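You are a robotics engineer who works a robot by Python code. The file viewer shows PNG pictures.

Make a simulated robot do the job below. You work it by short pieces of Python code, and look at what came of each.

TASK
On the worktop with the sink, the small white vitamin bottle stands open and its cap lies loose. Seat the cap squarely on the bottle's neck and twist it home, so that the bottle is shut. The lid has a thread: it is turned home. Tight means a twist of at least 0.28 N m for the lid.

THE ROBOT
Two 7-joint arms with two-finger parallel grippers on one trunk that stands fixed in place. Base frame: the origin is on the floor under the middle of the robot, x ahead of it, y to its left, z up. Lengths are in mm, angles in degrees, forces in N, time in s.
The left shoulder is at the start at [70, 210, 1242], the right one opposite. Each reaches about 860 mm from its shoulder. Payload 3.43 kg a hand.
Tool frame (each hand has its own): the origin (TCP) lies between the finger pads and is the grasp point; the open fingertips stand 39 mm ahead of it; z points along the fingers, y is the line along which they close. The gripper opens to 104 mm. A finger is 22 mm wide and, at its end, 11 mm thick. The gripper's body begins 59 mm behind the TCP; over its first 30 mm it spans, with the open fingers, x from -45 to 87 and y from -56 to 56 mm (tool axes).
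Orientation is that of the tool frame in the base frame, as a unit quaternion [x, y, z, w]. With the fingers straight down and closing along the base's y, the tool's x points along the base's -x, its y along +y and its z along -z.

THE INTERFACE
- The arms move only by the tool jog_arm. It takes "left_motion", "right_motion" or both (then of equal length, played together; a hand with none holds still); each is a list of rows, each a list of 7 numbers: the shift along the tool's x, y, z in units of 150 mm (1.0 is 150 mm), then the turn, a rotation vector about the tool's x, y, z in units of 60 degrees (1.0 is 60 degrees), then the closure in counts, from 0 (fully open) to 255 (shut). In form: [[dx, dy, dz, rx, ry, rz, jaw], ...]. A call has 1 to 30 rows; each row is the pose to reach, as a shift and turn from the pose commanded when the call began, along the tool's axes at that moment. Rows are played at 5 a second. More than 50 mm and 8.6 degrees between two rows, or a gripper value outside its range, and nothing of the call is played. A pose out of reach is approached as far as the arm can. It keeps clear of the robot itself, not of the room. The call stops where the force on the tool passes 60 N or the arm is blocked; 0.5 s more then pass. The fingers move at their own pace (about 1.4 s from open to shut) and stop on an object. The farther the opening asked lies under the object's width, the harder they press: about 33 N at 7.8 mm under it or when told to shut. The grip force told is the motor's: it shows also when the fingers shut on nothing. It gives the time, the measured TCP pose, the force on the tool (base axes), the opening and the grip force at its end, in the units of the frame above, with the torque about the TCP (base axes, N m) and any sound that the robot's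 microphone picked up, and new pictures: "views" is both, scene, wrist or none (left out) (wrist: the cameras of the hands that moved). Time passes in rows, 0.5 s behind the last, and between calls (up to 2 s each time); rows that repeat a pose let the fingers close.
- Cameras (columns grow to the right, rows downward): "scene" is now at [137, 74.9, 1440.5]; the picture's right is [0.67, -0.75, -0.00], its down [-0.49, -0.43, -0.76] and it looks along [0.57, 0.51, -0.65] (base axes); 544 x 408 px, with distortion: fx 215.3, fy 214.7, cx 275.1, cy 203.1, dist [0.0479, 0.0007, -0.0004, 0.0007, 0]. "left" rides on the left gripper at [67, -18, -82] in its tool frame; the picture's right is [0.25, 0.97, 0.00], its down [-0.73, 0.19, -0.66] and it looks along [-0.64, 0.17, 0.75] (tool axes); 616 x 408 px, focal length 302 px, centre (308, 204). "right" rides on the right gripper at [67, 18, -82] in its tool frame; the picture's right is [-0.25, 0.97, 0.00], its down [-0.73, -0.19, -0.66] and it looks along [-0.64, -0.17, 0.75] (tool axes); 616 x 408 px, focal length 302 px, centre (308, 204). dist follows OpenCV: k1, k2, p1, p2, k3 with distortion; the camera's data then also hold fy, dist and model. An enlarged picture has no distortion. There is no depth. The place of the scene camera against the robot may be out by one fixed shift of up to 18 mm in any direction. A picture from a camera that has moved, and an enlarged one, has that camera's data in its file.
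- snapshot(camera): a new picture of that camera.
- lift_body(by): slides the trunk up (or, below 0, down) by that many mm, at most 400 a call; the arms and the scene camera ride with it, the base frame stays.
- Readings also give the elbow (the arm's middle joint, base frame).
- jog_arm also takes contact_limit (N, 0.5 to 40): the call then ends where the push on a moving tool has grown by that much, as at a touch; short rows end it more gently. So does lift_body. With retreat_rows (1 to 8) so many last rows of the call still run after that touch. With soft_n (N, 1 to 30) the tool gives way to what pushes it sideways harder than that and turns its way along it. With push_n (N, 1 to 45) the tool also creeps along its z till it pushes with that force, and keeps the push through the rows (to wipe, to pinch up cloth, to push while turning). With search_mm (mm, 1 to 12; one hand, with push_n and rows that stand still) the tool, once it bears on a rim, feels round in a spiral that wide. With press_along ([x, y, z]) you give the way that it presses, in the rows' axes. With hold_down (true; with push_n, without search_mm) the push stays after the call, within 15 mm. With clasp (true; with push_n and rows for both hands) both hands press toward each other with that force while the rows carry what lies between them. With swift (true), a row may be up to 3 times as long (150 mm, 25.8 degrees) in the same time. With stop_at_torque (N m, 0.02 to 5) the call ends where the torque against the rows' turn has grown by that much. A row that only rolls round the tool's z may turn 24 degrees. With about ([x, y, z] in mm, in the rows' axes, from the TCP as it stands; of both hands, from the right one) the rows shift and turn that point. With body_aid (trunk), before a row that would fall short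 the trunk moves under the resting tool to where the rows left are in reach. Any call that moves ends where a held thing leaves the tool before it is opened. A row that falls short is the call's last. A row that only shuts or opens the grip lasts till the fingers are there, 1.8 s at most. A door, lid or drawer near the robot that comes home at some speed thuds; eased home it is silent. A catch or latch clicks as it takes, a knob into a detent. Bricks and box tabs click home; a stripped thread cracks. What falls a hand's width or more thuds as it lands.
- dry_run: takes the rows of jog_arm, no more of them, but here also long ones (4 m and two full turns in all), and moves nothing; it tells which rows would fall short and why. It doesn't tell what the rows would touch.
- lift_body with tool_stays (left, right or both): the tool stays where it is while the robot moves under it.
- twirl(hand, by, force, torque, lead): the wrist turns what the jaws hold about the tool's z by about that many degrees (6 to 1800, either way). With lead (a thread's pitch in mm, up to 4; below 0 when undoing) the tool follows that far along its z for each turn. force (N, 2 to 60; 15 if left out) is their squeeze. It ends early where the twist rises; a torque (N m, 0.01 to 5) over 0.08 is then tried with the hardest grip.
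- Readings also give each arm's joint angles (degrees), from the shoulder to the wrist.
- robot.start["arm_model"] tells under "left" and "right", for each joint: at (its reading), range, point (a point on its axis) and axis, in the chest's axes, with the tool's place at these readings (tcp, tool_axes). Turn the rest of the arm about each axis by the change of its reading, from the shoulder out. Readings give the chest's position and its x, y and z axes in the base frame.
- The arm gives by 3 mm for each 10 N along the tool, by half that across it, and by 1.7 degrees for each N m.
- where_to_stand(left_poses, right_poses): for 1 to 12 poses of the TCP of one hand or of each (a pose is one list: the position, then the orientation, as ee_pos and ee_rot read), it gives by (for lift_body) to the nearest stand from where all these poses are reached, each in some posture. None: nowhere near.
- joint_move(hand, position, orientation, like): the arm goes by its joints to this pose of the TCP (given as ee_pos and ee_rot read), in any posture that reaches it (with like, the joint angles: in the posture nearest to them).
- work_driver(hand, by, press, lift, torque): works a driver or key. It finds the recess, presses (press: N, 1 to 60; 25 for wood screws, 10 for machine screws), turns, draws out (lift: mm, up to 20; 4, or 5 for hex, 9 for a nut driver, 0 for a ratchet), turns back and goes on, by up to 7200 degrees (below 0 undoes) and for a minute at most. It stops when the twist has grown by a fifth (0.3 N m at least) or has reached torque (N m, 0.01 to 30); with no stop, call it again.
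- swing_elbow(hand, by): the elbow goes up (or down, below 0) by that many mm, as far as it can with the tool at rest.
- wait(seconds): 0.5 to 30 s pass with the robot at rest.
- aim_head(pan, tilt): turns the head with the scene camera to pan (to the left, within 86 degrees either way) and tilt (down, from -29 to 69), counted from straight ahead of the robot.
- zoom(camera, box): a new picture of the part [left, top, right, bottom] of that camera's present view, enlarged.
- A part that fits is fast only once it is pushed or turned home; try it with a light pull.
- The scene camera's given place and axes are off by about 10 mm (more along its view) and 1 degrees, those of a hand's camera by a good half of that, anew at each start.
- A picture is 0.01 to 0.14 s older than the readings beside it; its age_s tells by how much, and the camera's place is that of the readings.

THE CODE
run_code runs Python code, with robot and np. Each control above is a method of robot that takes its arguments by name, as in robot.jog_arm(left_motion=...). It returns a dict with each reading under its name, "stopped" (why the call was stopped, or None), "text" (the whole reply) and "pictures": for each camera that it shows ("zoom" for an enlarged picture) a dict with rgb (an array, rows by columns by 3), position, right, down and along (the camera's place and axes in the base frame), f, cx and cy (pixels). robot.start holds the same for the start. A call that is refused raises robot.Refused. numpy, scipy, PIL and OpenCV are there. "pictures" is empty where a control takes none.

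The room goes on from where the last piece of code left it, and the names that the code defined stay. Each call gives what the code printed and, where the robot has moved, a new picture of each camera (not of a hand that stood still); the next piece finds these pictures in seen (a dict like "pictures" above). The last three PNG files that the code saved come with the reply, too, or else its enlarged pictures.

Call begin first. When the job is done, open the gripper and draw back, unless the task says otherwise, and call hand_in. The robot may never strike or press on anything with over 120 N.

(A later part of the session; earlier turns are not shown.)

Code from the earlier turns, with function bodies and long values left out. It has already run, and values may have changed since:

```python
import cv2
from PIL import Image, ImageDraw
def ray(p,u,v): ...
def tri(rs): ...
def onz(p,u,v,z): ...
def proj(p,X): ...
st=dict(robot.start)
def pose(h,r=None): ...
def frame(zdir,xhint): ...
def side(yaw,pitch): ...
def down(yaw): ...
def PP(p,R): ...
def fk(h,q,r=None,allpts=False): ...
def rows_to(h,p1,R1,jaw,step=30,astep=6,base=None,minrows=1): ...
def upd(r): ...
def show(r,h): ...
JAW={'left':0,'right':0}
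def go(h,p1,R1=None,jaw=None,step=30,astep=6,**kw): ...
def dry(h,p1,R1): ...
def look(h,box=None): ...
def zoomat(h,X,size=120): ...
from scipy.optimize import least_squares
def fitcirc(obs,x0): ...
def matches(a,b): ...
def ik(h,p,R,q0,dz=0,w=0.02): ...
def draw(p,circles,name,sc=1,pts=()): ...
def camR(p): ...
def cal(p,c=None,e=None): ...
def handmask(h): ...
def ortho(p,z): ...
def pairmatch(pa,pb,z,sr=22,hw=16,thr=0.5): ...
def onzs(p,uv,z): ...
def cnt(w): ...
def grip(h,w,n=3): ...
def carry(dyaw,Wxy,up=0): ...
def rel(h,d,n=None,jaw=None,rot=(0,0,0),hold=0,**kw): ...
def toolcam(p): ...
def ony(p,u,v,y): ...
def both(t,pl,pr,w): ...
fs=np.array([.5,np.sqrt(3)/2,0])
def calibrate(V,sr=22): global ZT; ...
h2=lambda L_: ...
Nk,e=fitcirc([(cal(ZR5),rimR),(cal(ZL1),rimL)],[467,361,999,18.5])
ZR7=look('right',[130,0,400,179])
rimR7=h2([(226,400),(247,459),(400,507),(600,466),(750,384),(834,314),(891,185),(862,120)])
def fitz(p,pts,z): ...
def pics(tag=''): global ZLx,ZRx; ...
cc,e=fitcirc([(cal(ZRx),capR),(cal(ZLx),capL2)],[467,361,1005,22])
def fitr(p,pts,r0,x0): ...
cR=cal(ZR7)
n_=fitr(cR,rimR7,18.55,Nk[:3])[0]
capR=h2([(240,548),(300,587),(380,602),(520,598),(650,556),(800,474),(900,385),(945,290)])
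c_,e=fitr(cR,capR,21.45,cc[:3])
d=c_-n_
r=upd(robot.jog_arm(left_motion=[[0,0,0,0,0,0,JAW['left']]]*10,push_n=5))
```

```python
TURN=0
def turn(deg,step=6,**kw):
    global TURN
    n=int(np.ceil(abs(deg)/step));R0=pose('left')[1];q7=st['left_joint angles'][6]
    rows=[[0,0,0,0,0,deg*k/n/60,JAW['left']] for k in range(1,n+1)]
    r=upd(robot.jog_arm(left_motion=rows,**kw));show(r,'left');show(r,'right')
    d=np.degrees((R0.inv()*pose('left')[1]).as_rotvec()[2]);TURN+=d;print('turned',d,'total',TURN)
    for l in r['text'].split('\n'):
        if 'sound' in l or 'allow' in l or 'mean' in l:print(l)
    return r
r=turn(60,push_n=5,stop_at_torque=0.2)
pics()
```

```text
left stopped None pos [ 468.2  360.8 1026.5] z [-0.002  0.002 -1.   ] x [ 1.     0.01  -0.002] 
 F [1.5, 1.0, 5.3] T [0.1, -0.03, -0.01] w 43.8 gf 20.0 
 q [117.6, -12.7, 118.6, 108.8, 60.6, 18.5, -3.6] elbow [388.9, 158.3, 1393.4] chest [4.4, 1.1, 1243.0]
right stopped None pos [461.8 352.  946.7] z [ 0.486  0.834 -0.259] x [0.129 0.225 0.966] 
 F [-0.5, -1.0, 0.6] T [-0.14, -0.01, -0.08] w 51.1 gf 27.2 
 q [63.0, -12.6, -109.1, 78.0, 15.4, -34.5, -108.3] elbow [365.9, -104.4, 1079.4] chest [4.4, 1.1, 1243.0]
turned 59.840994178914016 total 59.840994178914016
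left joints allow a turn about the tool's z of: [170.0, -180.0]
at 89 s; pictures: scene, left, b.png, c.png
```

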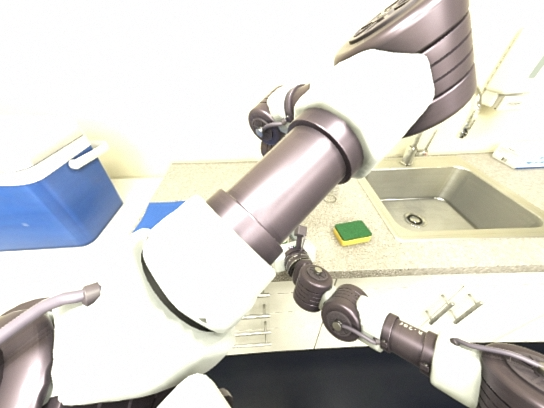

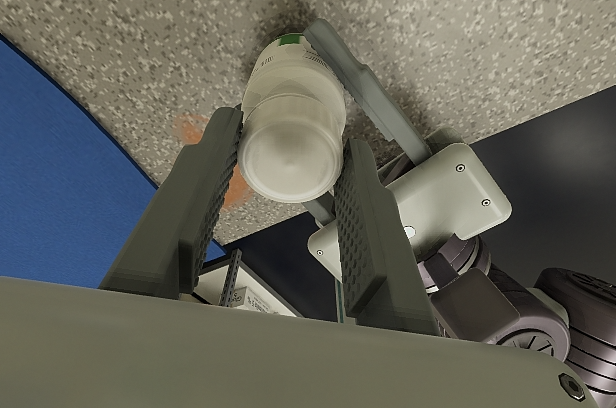

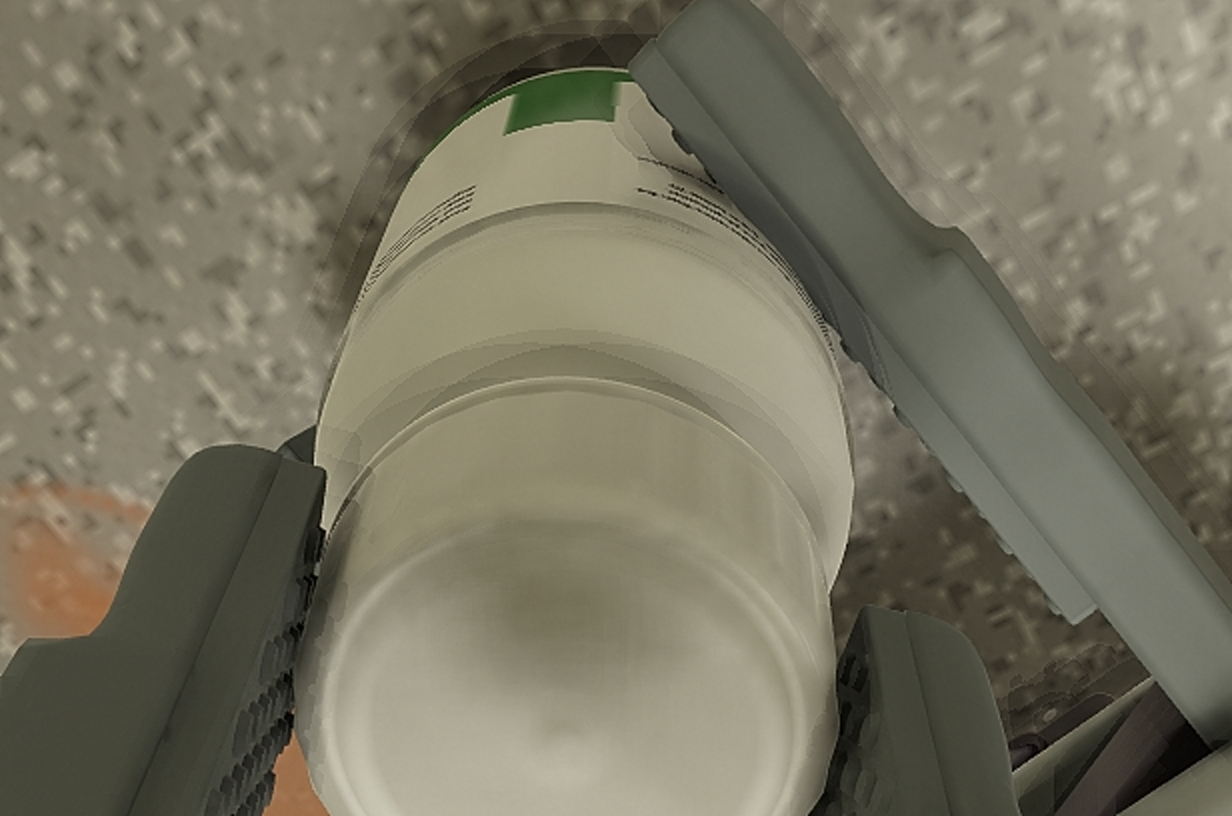

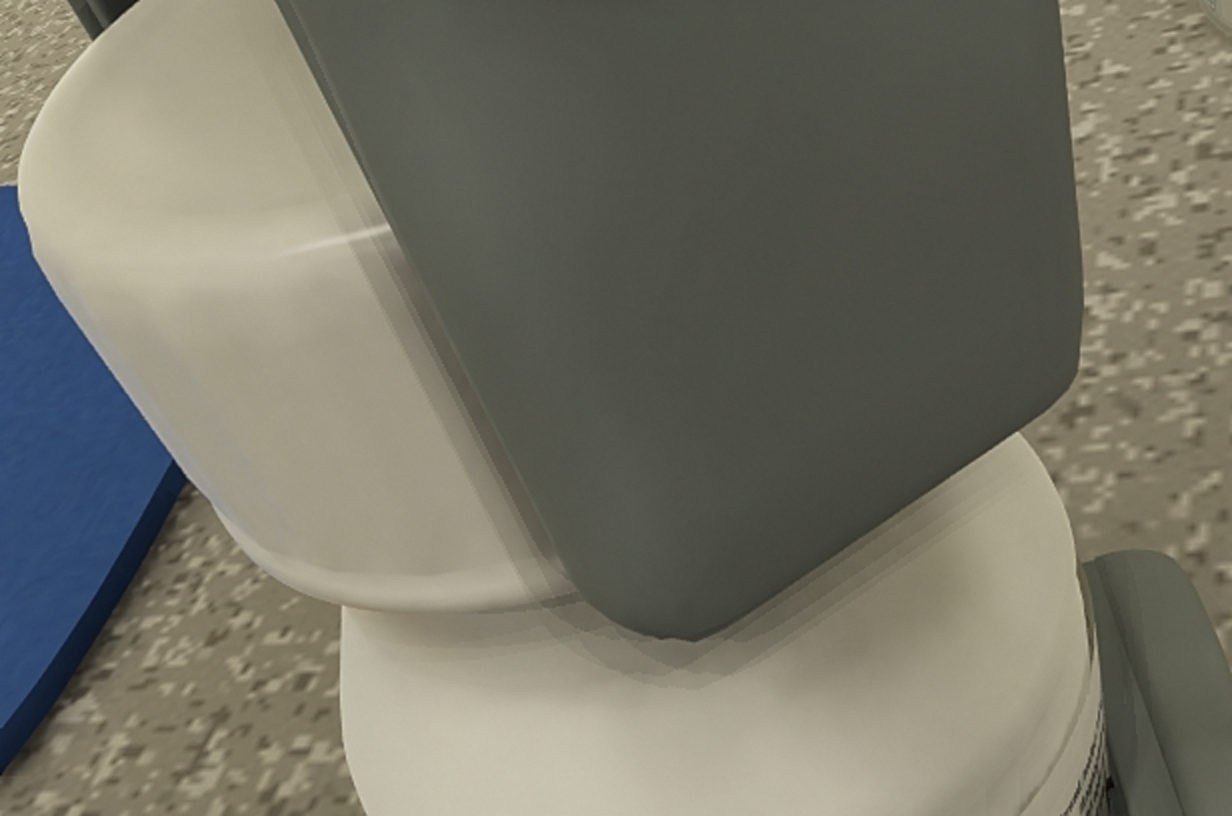

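```python
r=turn(120,push_n=5,stop_at_torque=0.2)
pics()
```

```text
left stopped None pos [ 466.6  360.2 1024.2] z [ 0.001  0.003 -1.   ] x [-0.494 -0.87  -0.003] 
 F [1.7, 0.5, 4.6] T [0.09, -0.04, 0.06] w 43.8 gf 19.4 
 q [108.6, -16.0, 104.9, 107.6, 75.1, 13.8, -120.7] elbow [403.6, 140.2, 1347.1] chest [4.3, 0.9, 1243.0]
right stopped None pos [461.7 351.8 946.7] z [ 0.483  0.837 -0.257] x [0.127 0.224 0.966] 
 F [-1.3, -0.5, 0.2] T [-0.02, -0.06, -0.07] w 51.1 gf 26.8 
 q [62.9, -12.6, -109.2, 78.0, 15.8, -34.4, -108.5] elbow [369.8, -104.2, 1078.4] chest [4.3, 0.9, 1243.0]
turned 120.15879204385516 total 179.99978622276916
left joints allow a turn about the tool's z of: [50.0, -300.0]
at 93 s; pictures: scene, left, b.png, c.png
```

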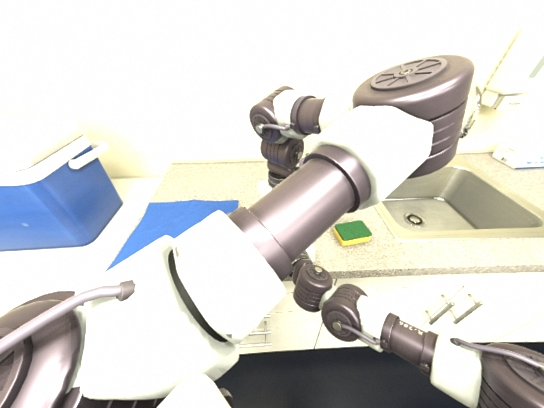

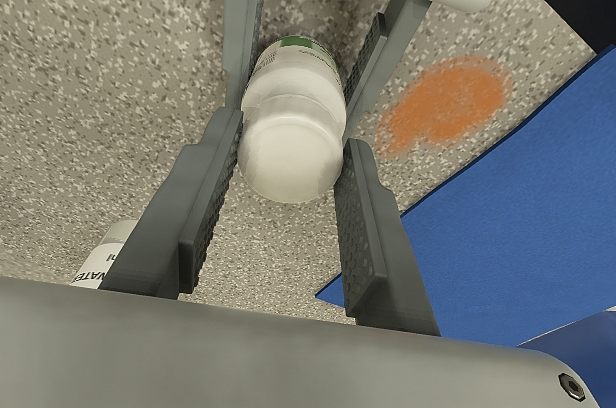

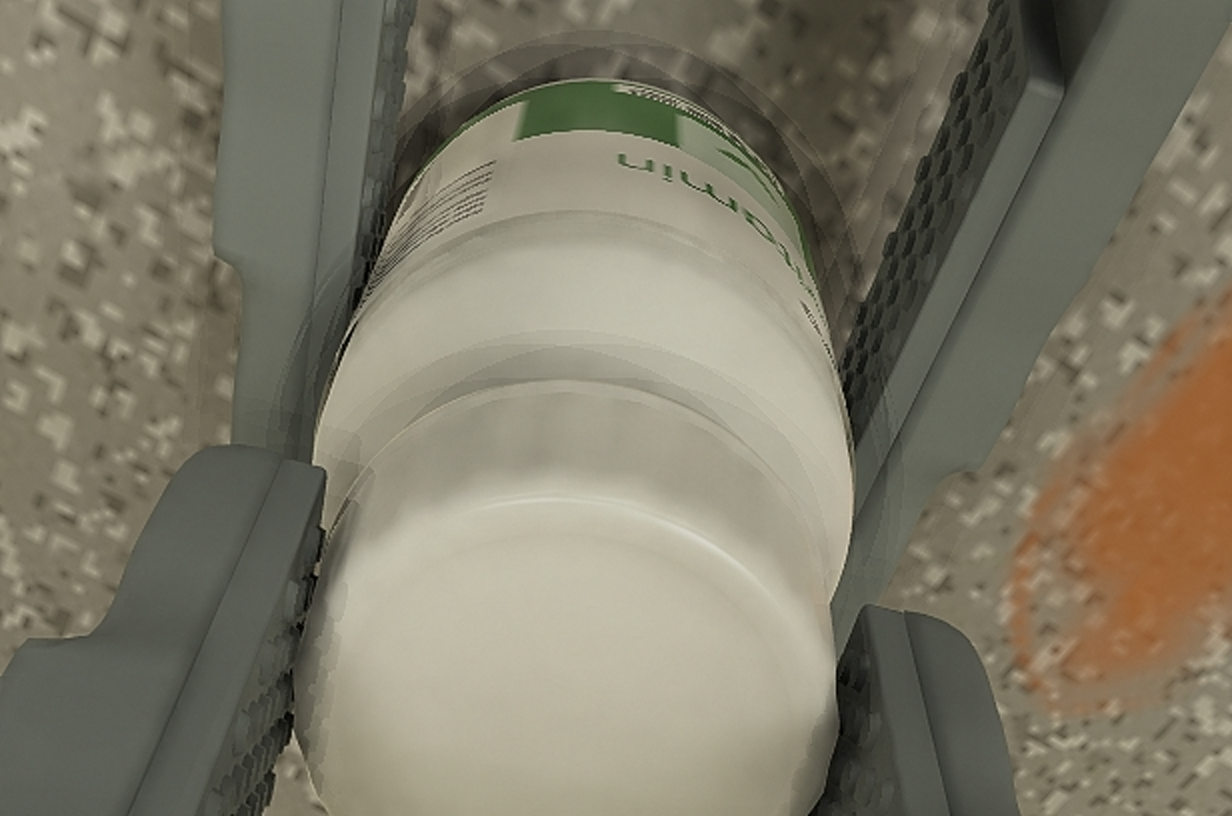

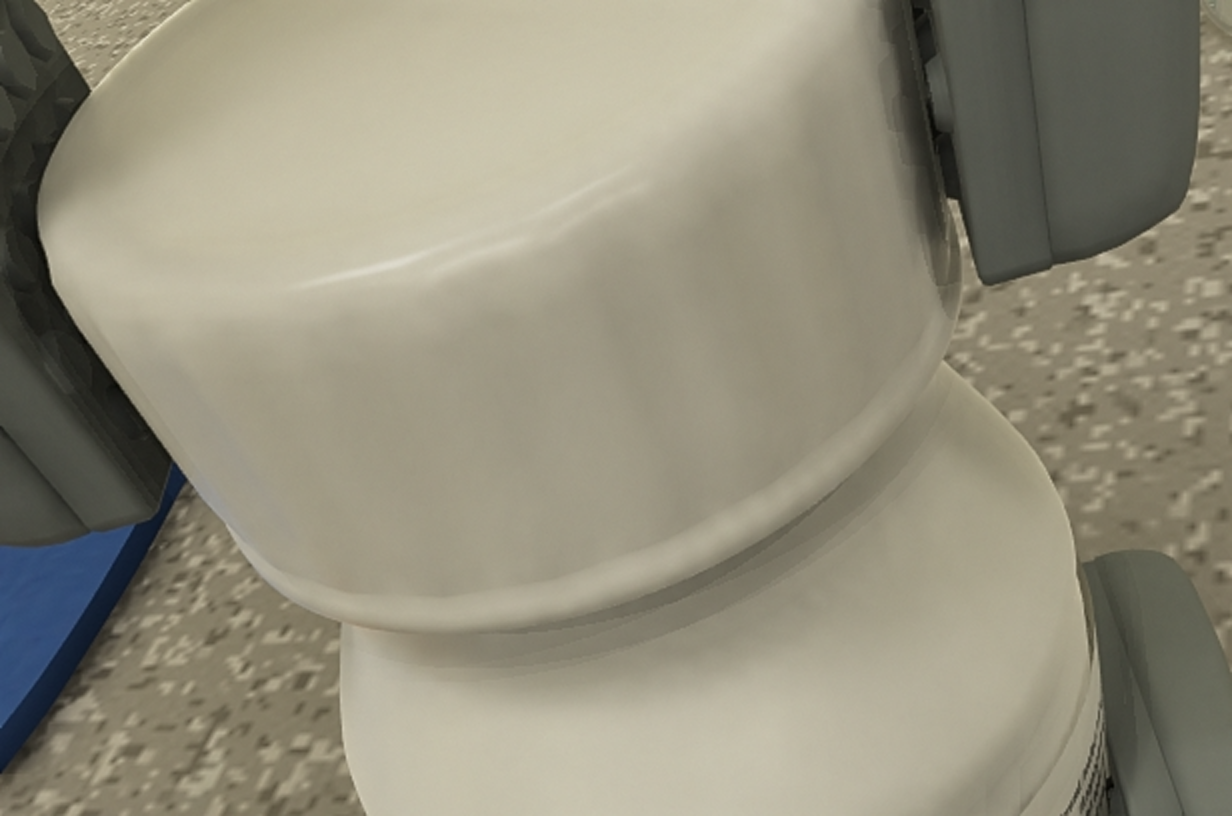

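```python
def regrip(back=180,w=34):
    r=rel('left',[0,0,1.2],n=1,hold=2)
    r=grip('left',53)
    n=int(np.ceil(back/15))
    r=upd(robot.jog_arm(left_motion=[[0,0,0,0,0,-back*k/n/60,JAW['left']] for k in range(1,n+1)],contact_limit=8));show(r,'left')
    if r['stopped']:return r
    r=grip('left',w,4);show(r,'right');return r
r=regrip()
pics()
```

```text
left stopped None pos [ 466.7  360.4 1024.2] z [ 0.001  0.003 -1.   ] x [-0.492 -0.87  -0.003] 
 F [2.2, 1.6, 0.0] T [0.11, -0.03, 0.04] w 43.8 gf 20.0 
 q [110.0, -15.7, 106.8, 107.8, 73.2, 14.6, -121.1] elbow [403.4, 139.0, 1352.6] chest [4.9, 2.4, 1241.0]
left stopped None pos [ 466.6  360.  1024.1] z [ 0.001  0.003 -1.   ] x [-0.492 -0.87  -0.003] 
 F [-0.7, 0.0, -0.5] T [-0.02, 0.0, -0.02] w 53.2 gf 0.2 
 q [110.0, -15.7, 106.8, 107.8, 73.3, 14.6, -121.0] elbow [403.4, 139.0, 1352.6] chest [5.0, 2.4, 1241.1]
left stopped None pos [ 466.2  360.7 1023. ] z [ 0.003 -0.005 -1.   ] x [ 0.49   0.872 -0.003] 
 F [0.3, 0.2, 0.2] T [-0.05, 0.03, -0.03] w 53.2 gf 0.1 
 q [121.7, -10.1, 125.4, 109.5, 53.1, 20.0, 54.5] elbow [378.1, 171.8, 1413.4] chest [4.8, 2.5, 1240.6]
left stopped None pos [ 465.9  360.5 1022.7] z [ 0.    -0.004 -1.   ] x [ 0.498  0.867 -0.004] 
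 F [1.0, 1.7, 0.1] T [0.03, -0.01, 0.04] w 43.1 gf 29.1 
 q [121.6, -10.1, 125.3, 109.5, 53.2, 20.0, 54.0] elbow [381.6, 171.5, 1410.2] chest [5.0, 2.5, 1240.6]
right stopped None pos [462.2 352.1 946.8] z [ 0.484  0.837 -0.257] x [0.129 0.222 0.966] 
 F [-0.5, -1.7, 0.2] T [0.07, -0.01, -0.02] w 51.1 gf 26.0 
 q [63.1, -12.5, -109.0, 78.2, 15.6, -34.5, -108.3] elbow [368.9, -107.3, 1077.2] chest [5.0, 2.5, 1240.6]
at 100 s; pictures: scene, left, b.png, c.png
```

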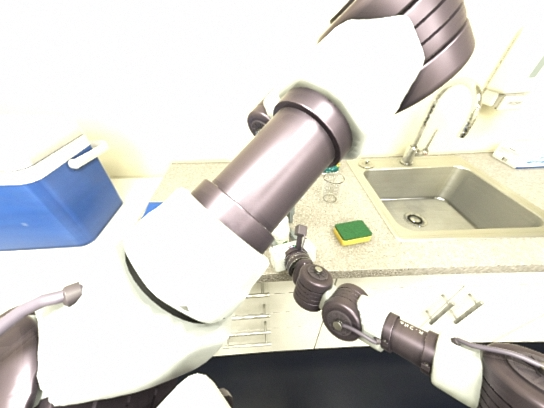

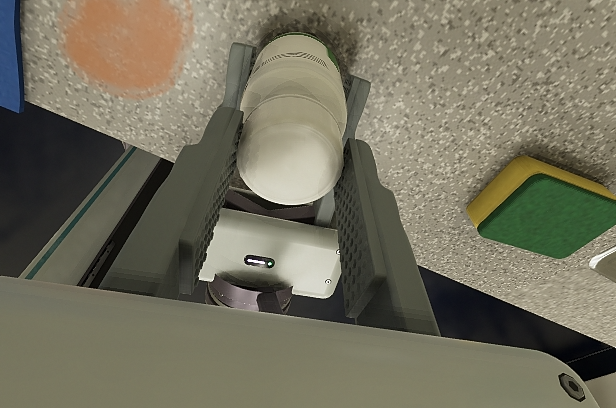

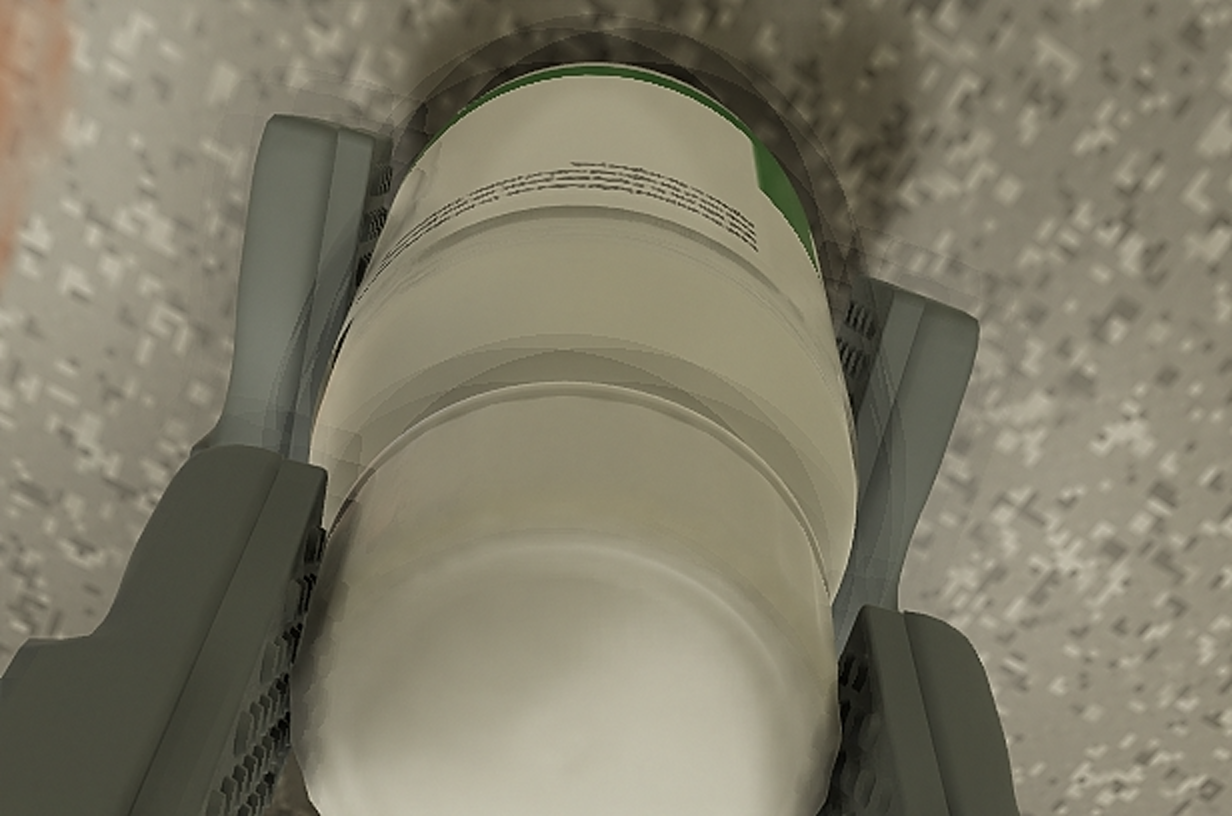

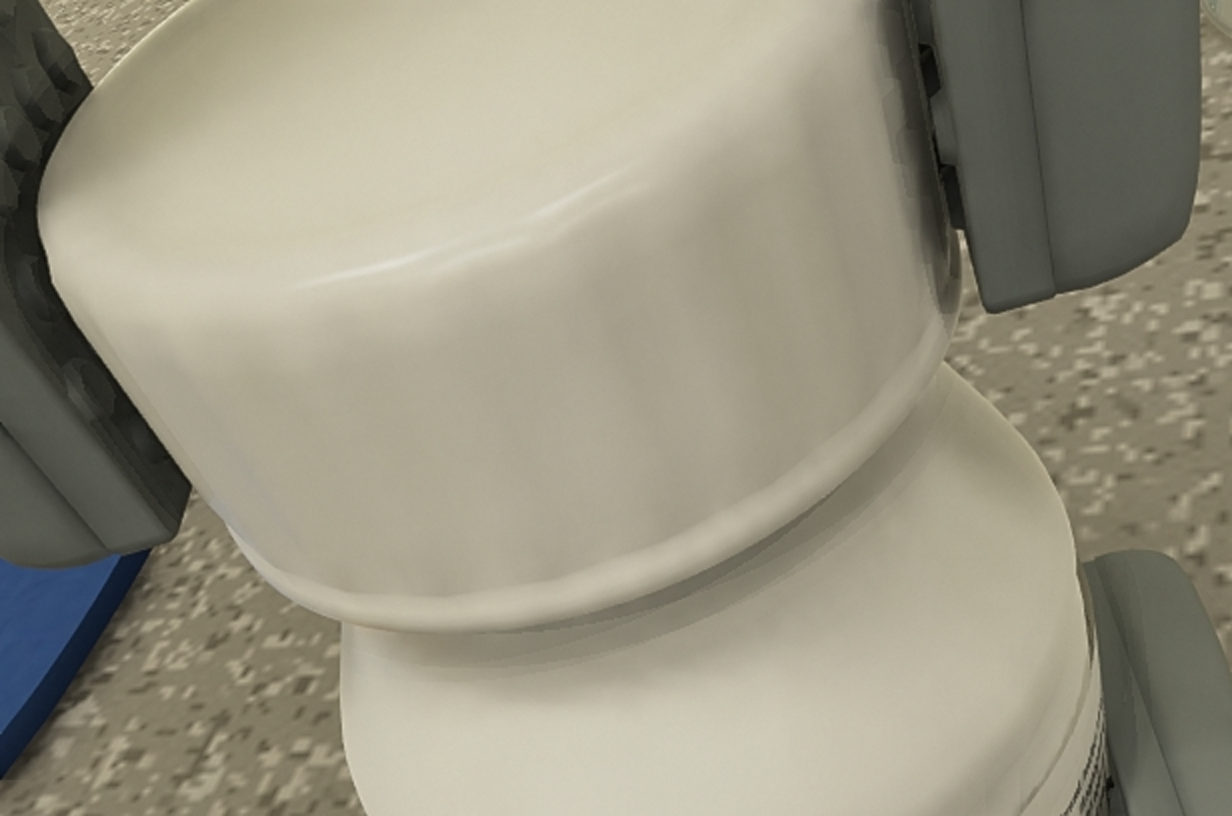

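```python
for i in range(3):
    r=turn(60,step=2,push_n=4,stop_at_torque=0.15)
    if r['stopped'] or st['left_torque'][2]>0.15:break
pics()
```

```text
left stopped None pos [ 467.   359.  1022.6] z [-0.002 -0.    -1.   ] x [ 1.     0.012 -0.002] 
 F [0.3, 1.1, 4.0] T [0.08, 0.1, 0.06] w 43.1 gf 29.1 
 q [117.0, -12.9, 118.2, 108.7, 61.2, 18.1, -3.2] elbow [390.6, 157.5, 1386.1] chest [4.7, 2.2, 1240.6]
right stopped None pos [462.1 351.6 946.7] z [ 0.485  0.835 -0.259] x [0.127 0.225 0.966] 
 F [0.2, -1.2, 0.0] T [-0.04, -0.07, -0.04] w 51.1 gf 27.1 
 q [63.1, -12.5, -109.1, 78.2, 15.6, -34.6, -108.4] elbow [368.9, -107.3, 1077.2] chest [4.7, 2.2, 1240.6]
turned 59.47012614923274 total 239.4699123720019
left joints allow a turn about the tool's z of: [170.0, -180.0]
left stopped stopped in row 6 (left hand): the torque grew by the amount asked; the commanded pose is now the measured one pos [ 468.8  359.4 1022.9] z [-0.008  0.003 -1.   ] x [ 0.985 -0.171 -0.008] 
 F [-0.2, 0.5, 0.9] T [0.02, 0.05, -0.09] w 43.1 gf 29.1 
 q [116.1, -13.3, 116.8, 108.3, 62.7, 18.0, -13.3] elbow [388.8, 159.1, 1380.0] chest [5.0, 2.3, 1240.5]
right stopped stopped in row 6 (left hand): the torque grew by the amount asked; the commanded pose is now the measured one pos [462.6 351.4 946.9] z [ 0.486  0.834 -0.26 ] x [0.132 0.224 0.966] 
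 F [1.0, -1.0, -0.4] T [-0.03, 0.0, 0.07] w 51.1 gf 26.9 
 q [63.1, -12.6, -108.9, 78.2, 15.4, -34.8, -108.3] elbow [369.2, -103.4, 1079.9] chest [5.0, 2.3, 1240.5]
turned 10.55732061295521 total 250.0272329849571
left joints allow a turn about the tool's z of: [160.0, -190.0]
at 108 s; pictures: scene, left, b.png, c.png
```

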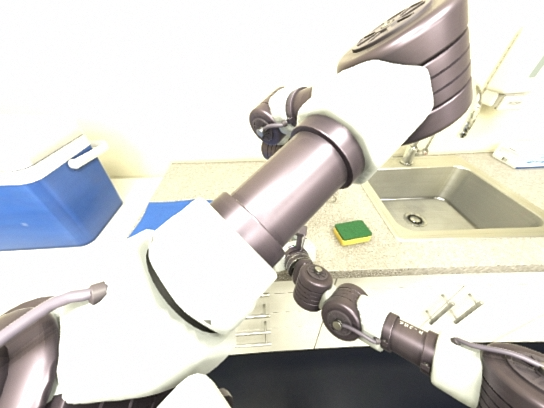

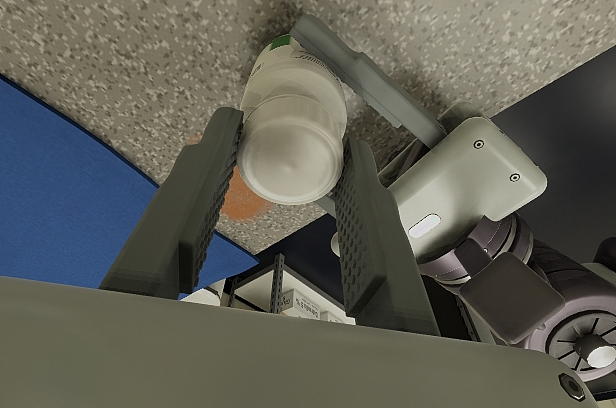

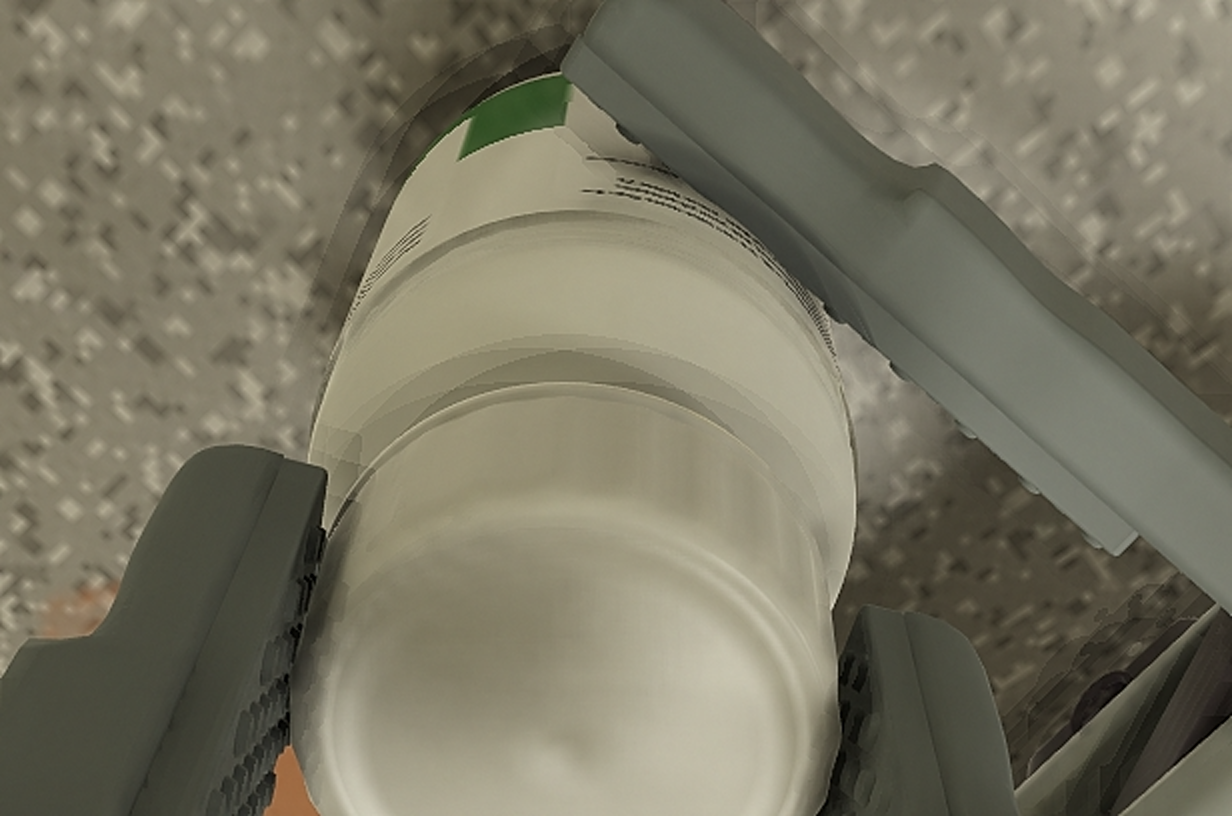

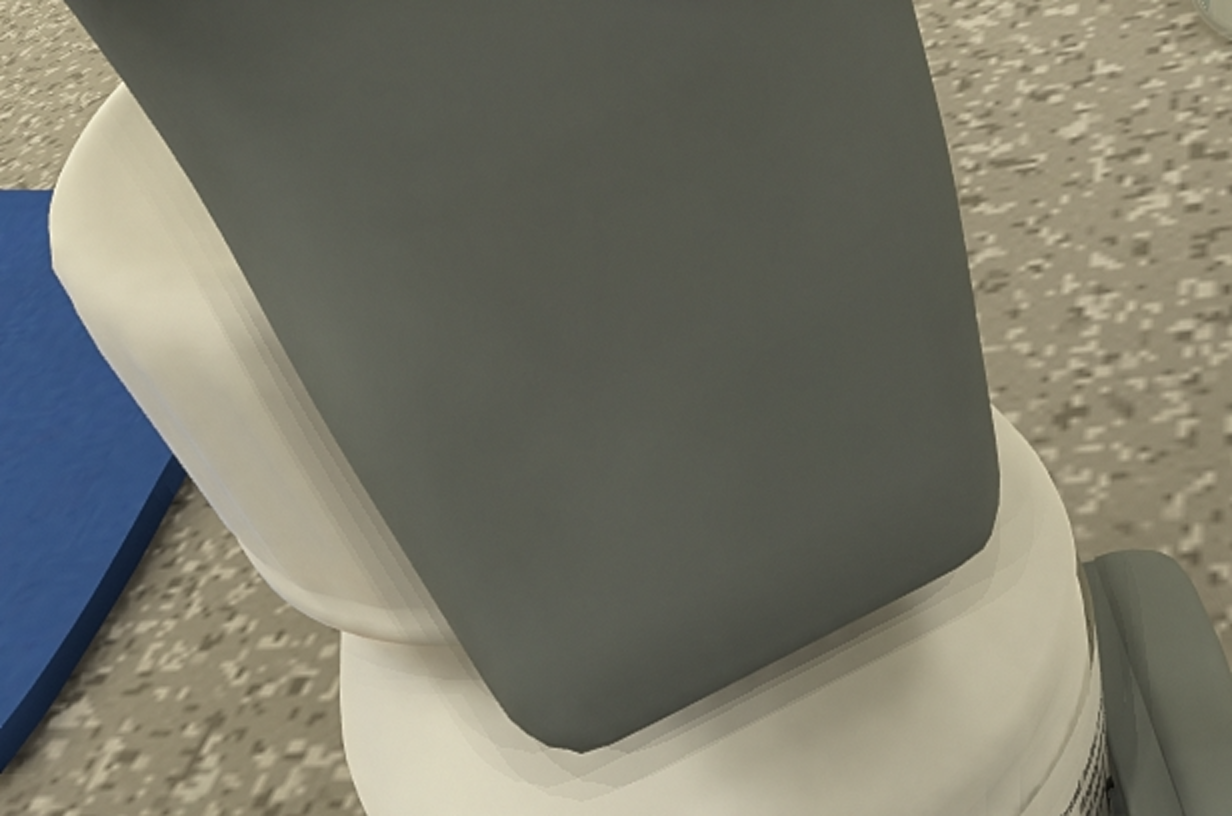

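```python
def probe(deg,hold=4):
    rows=[[0,0,0,0,0,deg/2/60,JAW['left']]]+[[0,0,0,0,0,deg/60,JAW['left']]]*hold
    r=upd(robot.jog_arm(left_motion=rows))
    x=pose('left')[1].as_matrix()[:,0]
    print('yaw %.1f'%np.degrees(np.arctan2(x[1],x[0])),'z',st['left_ee_pos'][2],'TL',st['left_torque'],'TR',st['right_torque'],'FL',st['left_wrist_force'],'FR',st['right_wrist_force'],r['stopped'],[l for l in r['text'].split('\n') if 'sound' in l or 'hear' in l or 'mean t' in l])
    return (st['left_torque'][2]-st['right_torque'][2])/2
for i in range(12):
    tq=probe(1.0)
    if tq>0.27:break
print(r.keys())
```

```text
yaw -10.3 z 1022.9 TL [0.04, -0.02, 0.07] TR [0.02, -0.05, -0.04] FL [1.7, 0.7, 0.1] FR [-0.8, -0.7, 0.6] None []
yaw -11.0 z 1022.9 TL [0.05, -0.06, 0.19] TR [0.06, -0.07, -0.23] FL [0.7, 1.8, 0.0] FR [-0.7, -0.8, 0.1] None []
yaw -11.8 z 1022.9 TL [0.03, -0.01, 0.25] TR [-0.03, -0.08, -0.21] FL [2.0, 1.7, 2.3] FR [-1.1, -1.0, 1.5] None []
yaw -13.0 z 1022.9 TL [0.0, 0.01, 0.25] TR [0.02, -0.08, -0.29] FL [1.1, 0.6, 2.6] FR [-1.3, -0.1, -0.2] None []
yaw -14.0 z 1022.9 TL [0.01, -0.05, 0.28] TR [0.03, -0.06, -0.29] FL [1.5, 2.0, 3.3] FR [-0.9, 0.1, -0.5] None []
dict_keys(['stopped', 'text', 'time_s', 'left_ee_pos', 'left_ee_rot', 'left_wrist_force', 'left_torque', 'left_width', 'left_gripper_force', 'left_joint angles', 'left_elbow', 'right_ee_pos', 'right_ee_rot', 'right_wrist_force', 'right_torque', 'right_width', 'right_gripper_force', 'right_joint angles', 'right_elbow', "left joints allow a turn about the tool's z of", 'trunk travel left (down, up)', 'chest position', 'chest axes', 'head pan, tilt', 'stopped in row 6 (left hand)', 'pictures'])
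at 114 s; pictures: scene, left
```

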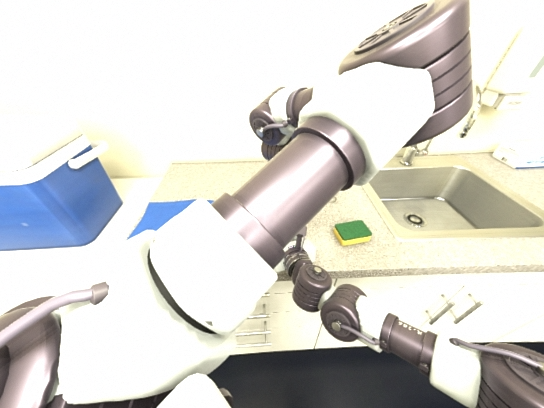

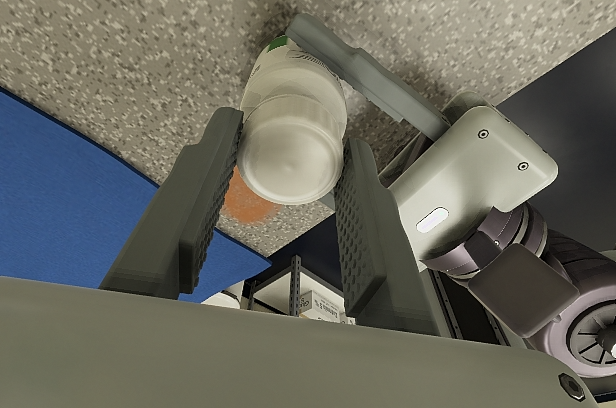

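```python
prev=0
for i in range(12):
    tq=probe(1.0)
    if (tq+prev)/2>0.39 or tq>0.44:break
    prev=tq
T_=[]
for i in range(4):
    r=upd(robot.wait(seconds=0.5));T_.append([st['left_torque'][2],st['right_torque'][2]])
print(T_,np.mean(T_,0));print(r['text'])
pics()
```

```text
yaw -14.7 z 1022.7 TL [-0.02, -0.05, 0.33] TR [0.02, -0.15, -0.25] FL [3.5, 1.3, -0.2] FR [-2.1, -1.2, 1.2] None []
yaw -15.7 z 1022.7 TL [0.02, -0.04, 0.3] TR [-0.03, -0.04, -0.29] FL [0.6, -0.4, 1.3] FR [-0.5, -0.1, 0.9] None []
yaw -16.7 z 1022.2 TL [-0.01, 0.0, 0.33] TR [-0.11, 0.05, -0.3] FL [0.2, -1.2, 0.2] FR [0.2, 1.2, 1.4] None []
yaw -17.7 z 1022.2 TL [0.04, 0.02, 0.34] TR [-0.1, 0.01, -0.37] FL [-0.6, -0.6, -0.2] FR [0.6, 0.4, -0.2] None []
yaw -18.8 z 1022.2 TL [0.04, -0.05, 0.38] TR [-0.04, 0.02, -0.37] FL [0.2, 0.0, 1.4] FR [0.1, 0.3, 0.9] None []
yaw -19.7 z 1022.2 TL [0.0, 0.02, 0.4] TR [-0.08, 0.05, -0.42] FL [-0.6, -0.9, -0.8] FR [-0.4, 0.8, 0.4] None []
[[0.39, -0.39], [0.4, -0.41], [0.4, -0.42], [0.37, -0.36]] [ 0.39  -0.395]
time_s: 122.5
left_ee_pos: [467.3, 359.6, 1022.2]
left_ee_rot: [0.985, -0.171, -0.002, 0.0]
left_wrist_force: [0.9, 0.4, 0.1]
left_mean force: [0.77, 0.45, 0.21]
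left_torque: [0.02, -0.01, 0.37]
left_width: 43.1
left_gripper_force: 29.7
left_joint angles: [115.3, -13.7, 115.7, 108.2, 64.0, 17.6, -22.7]
left_elbow: [392.9, 152.0, 1377.6]
right_ee_pos: [462.9, 351.1, 947.2]
right_ee_rot: [0.691, 0.391, 0.53, -0.297]
right_wrist_force: [-1.8, 0.1, 1.2]
right_mean force: [-0.22, -0.13, 0.89]
right_torque: [-0.04, -0.01, -0.36]
right_width: 51.1
right_gripper_force: 26.4
right_joint angles: [62.9, -12.7, -109.0, 78.4, 15.9, -35.9, -108.6]
right_elbow: [367.3, -103.8, 1077.2]
trunk travel left (down, up): [-736.0, 204.0]
chest position: [4.8, 2.3, 1240.6]
chest axes: [[1.0, 0.0, -0.0041], [0.0, 1.0, -0.0016], [0.0041, 0.0016, 1.0]]
head pan, tilt: [41.7, 40.4]
at 122 s; pictures: scene, left, b.png, c.png
```

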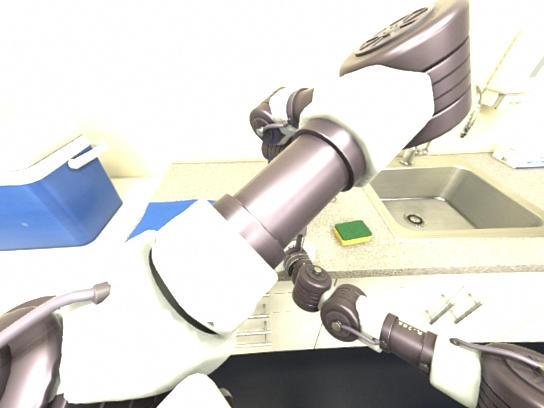

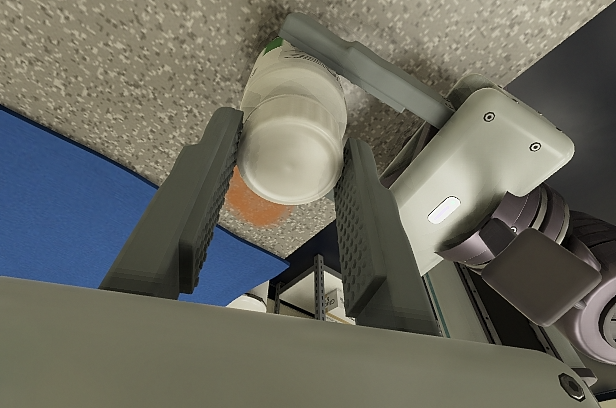

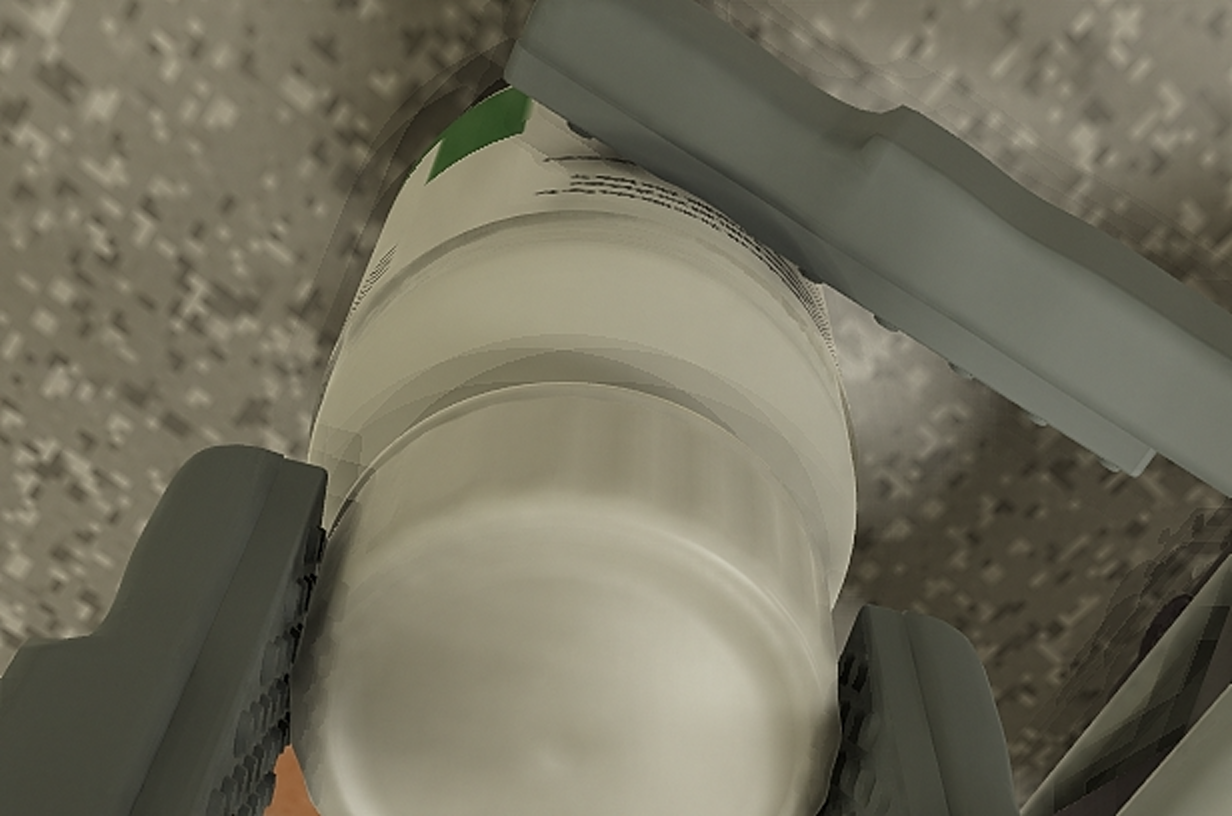

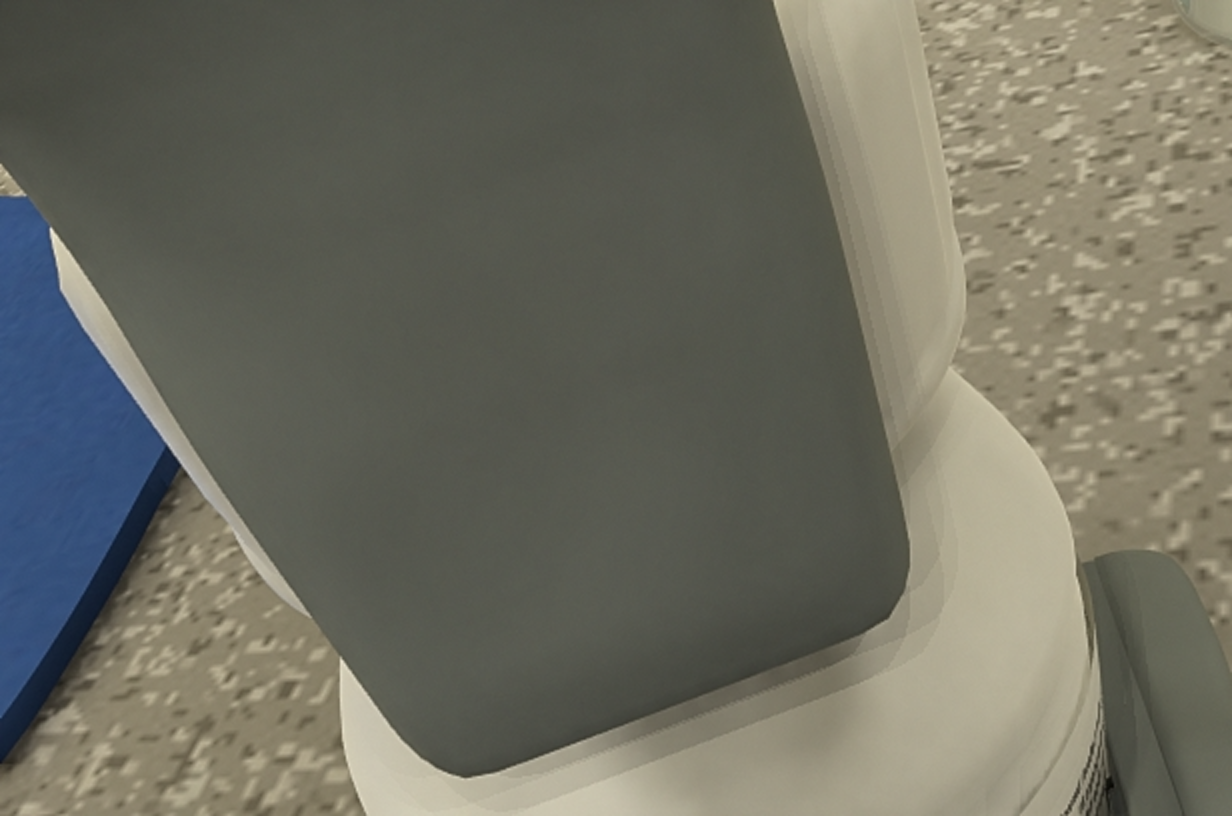

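```python
r=grip('left',52);show(r,'right')
r=rel('left',[0,0,60],n=6,contact_limit=8)
R8=look('right');ZR8=look('right',[130,0,400,179])
r=upd(robot.jog_arm(left_motion=[[0,0,0,0,0,-56*k/5/60,JAW['left']] for k in range(1,6)]));show(r,'left')
Image.fromarray(R8['rgb']).save('a.png');Image.fromarray(cv2.resize(ZR8['rgb'],None,fx=2,fy=2,interpolation=cv2.INTER_CUBIC)).save('c.png')
```

```text
left stopped None pos [ 467.4  359.6 1022. ] z [-0.006  0.001 -1.   ] x [ 0.935 -0.354 -0.006] 
 F [0.1, -0.8, 0.0] T [0.0, 0.04, -0.03] w 52.5 gf 0.0 
 q [115.2, -13.6, 115.6, 108.1, 64.2, 17.6, -23.6] elbow [393.2, 149.5, 1381.1] chest [4.8, 2.4, 1240.6]
right stopped None pos [462.9 351.2 947.2] z [ 0.49   0.832 -0.261] x [0.13  0.226 0.965] 
 F [-0.8, -0.4, 0.5] T [-0.01, -0.01, -0.02] w 51.1 gf 26.8 
 q [63.1, -12.5, -109.0, 78.4, 15.5, -35.0, -108.3] elbow [367.0, -106.1, 1078.9] chest [4.8, 2.4, 1240.6]
left stopped None pos [ 465.5  360.1 1081. ] z [-0.006  0.001 -1.   ] x [ 0.935 -0.354 -0.006] 
 F [-0.1, -0.1, -0.1] T [0.01, -0.02, -0.01] w 52.5 gf 0.1 
 q [121.5, -14.4, 112.1, 107.4, 67.7, 25.2, -22.6] elbow [379.2, 148.6, 1415.5] chest [4.8, 2.3, 1240.6]
left stopped None pos [ 467.   359.5 1081.9] z [-0.006 -0.002 -1.   ] x [ 0.812  0.584 -0.006] 
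 F [0.0, 0.1, 0.1] T [-0.02, 0.01, -0.01] w 52.5 gf 0.0 
 q [125.6, -12.9, 118.4, 108.2, 60.7, 26.9, 32.1] elbow [364.5, 155.5, 1432.6] chest [4.7, 2.4, 1240.5]
at 128 s; pictures: scene, left, a.png, c.png
```

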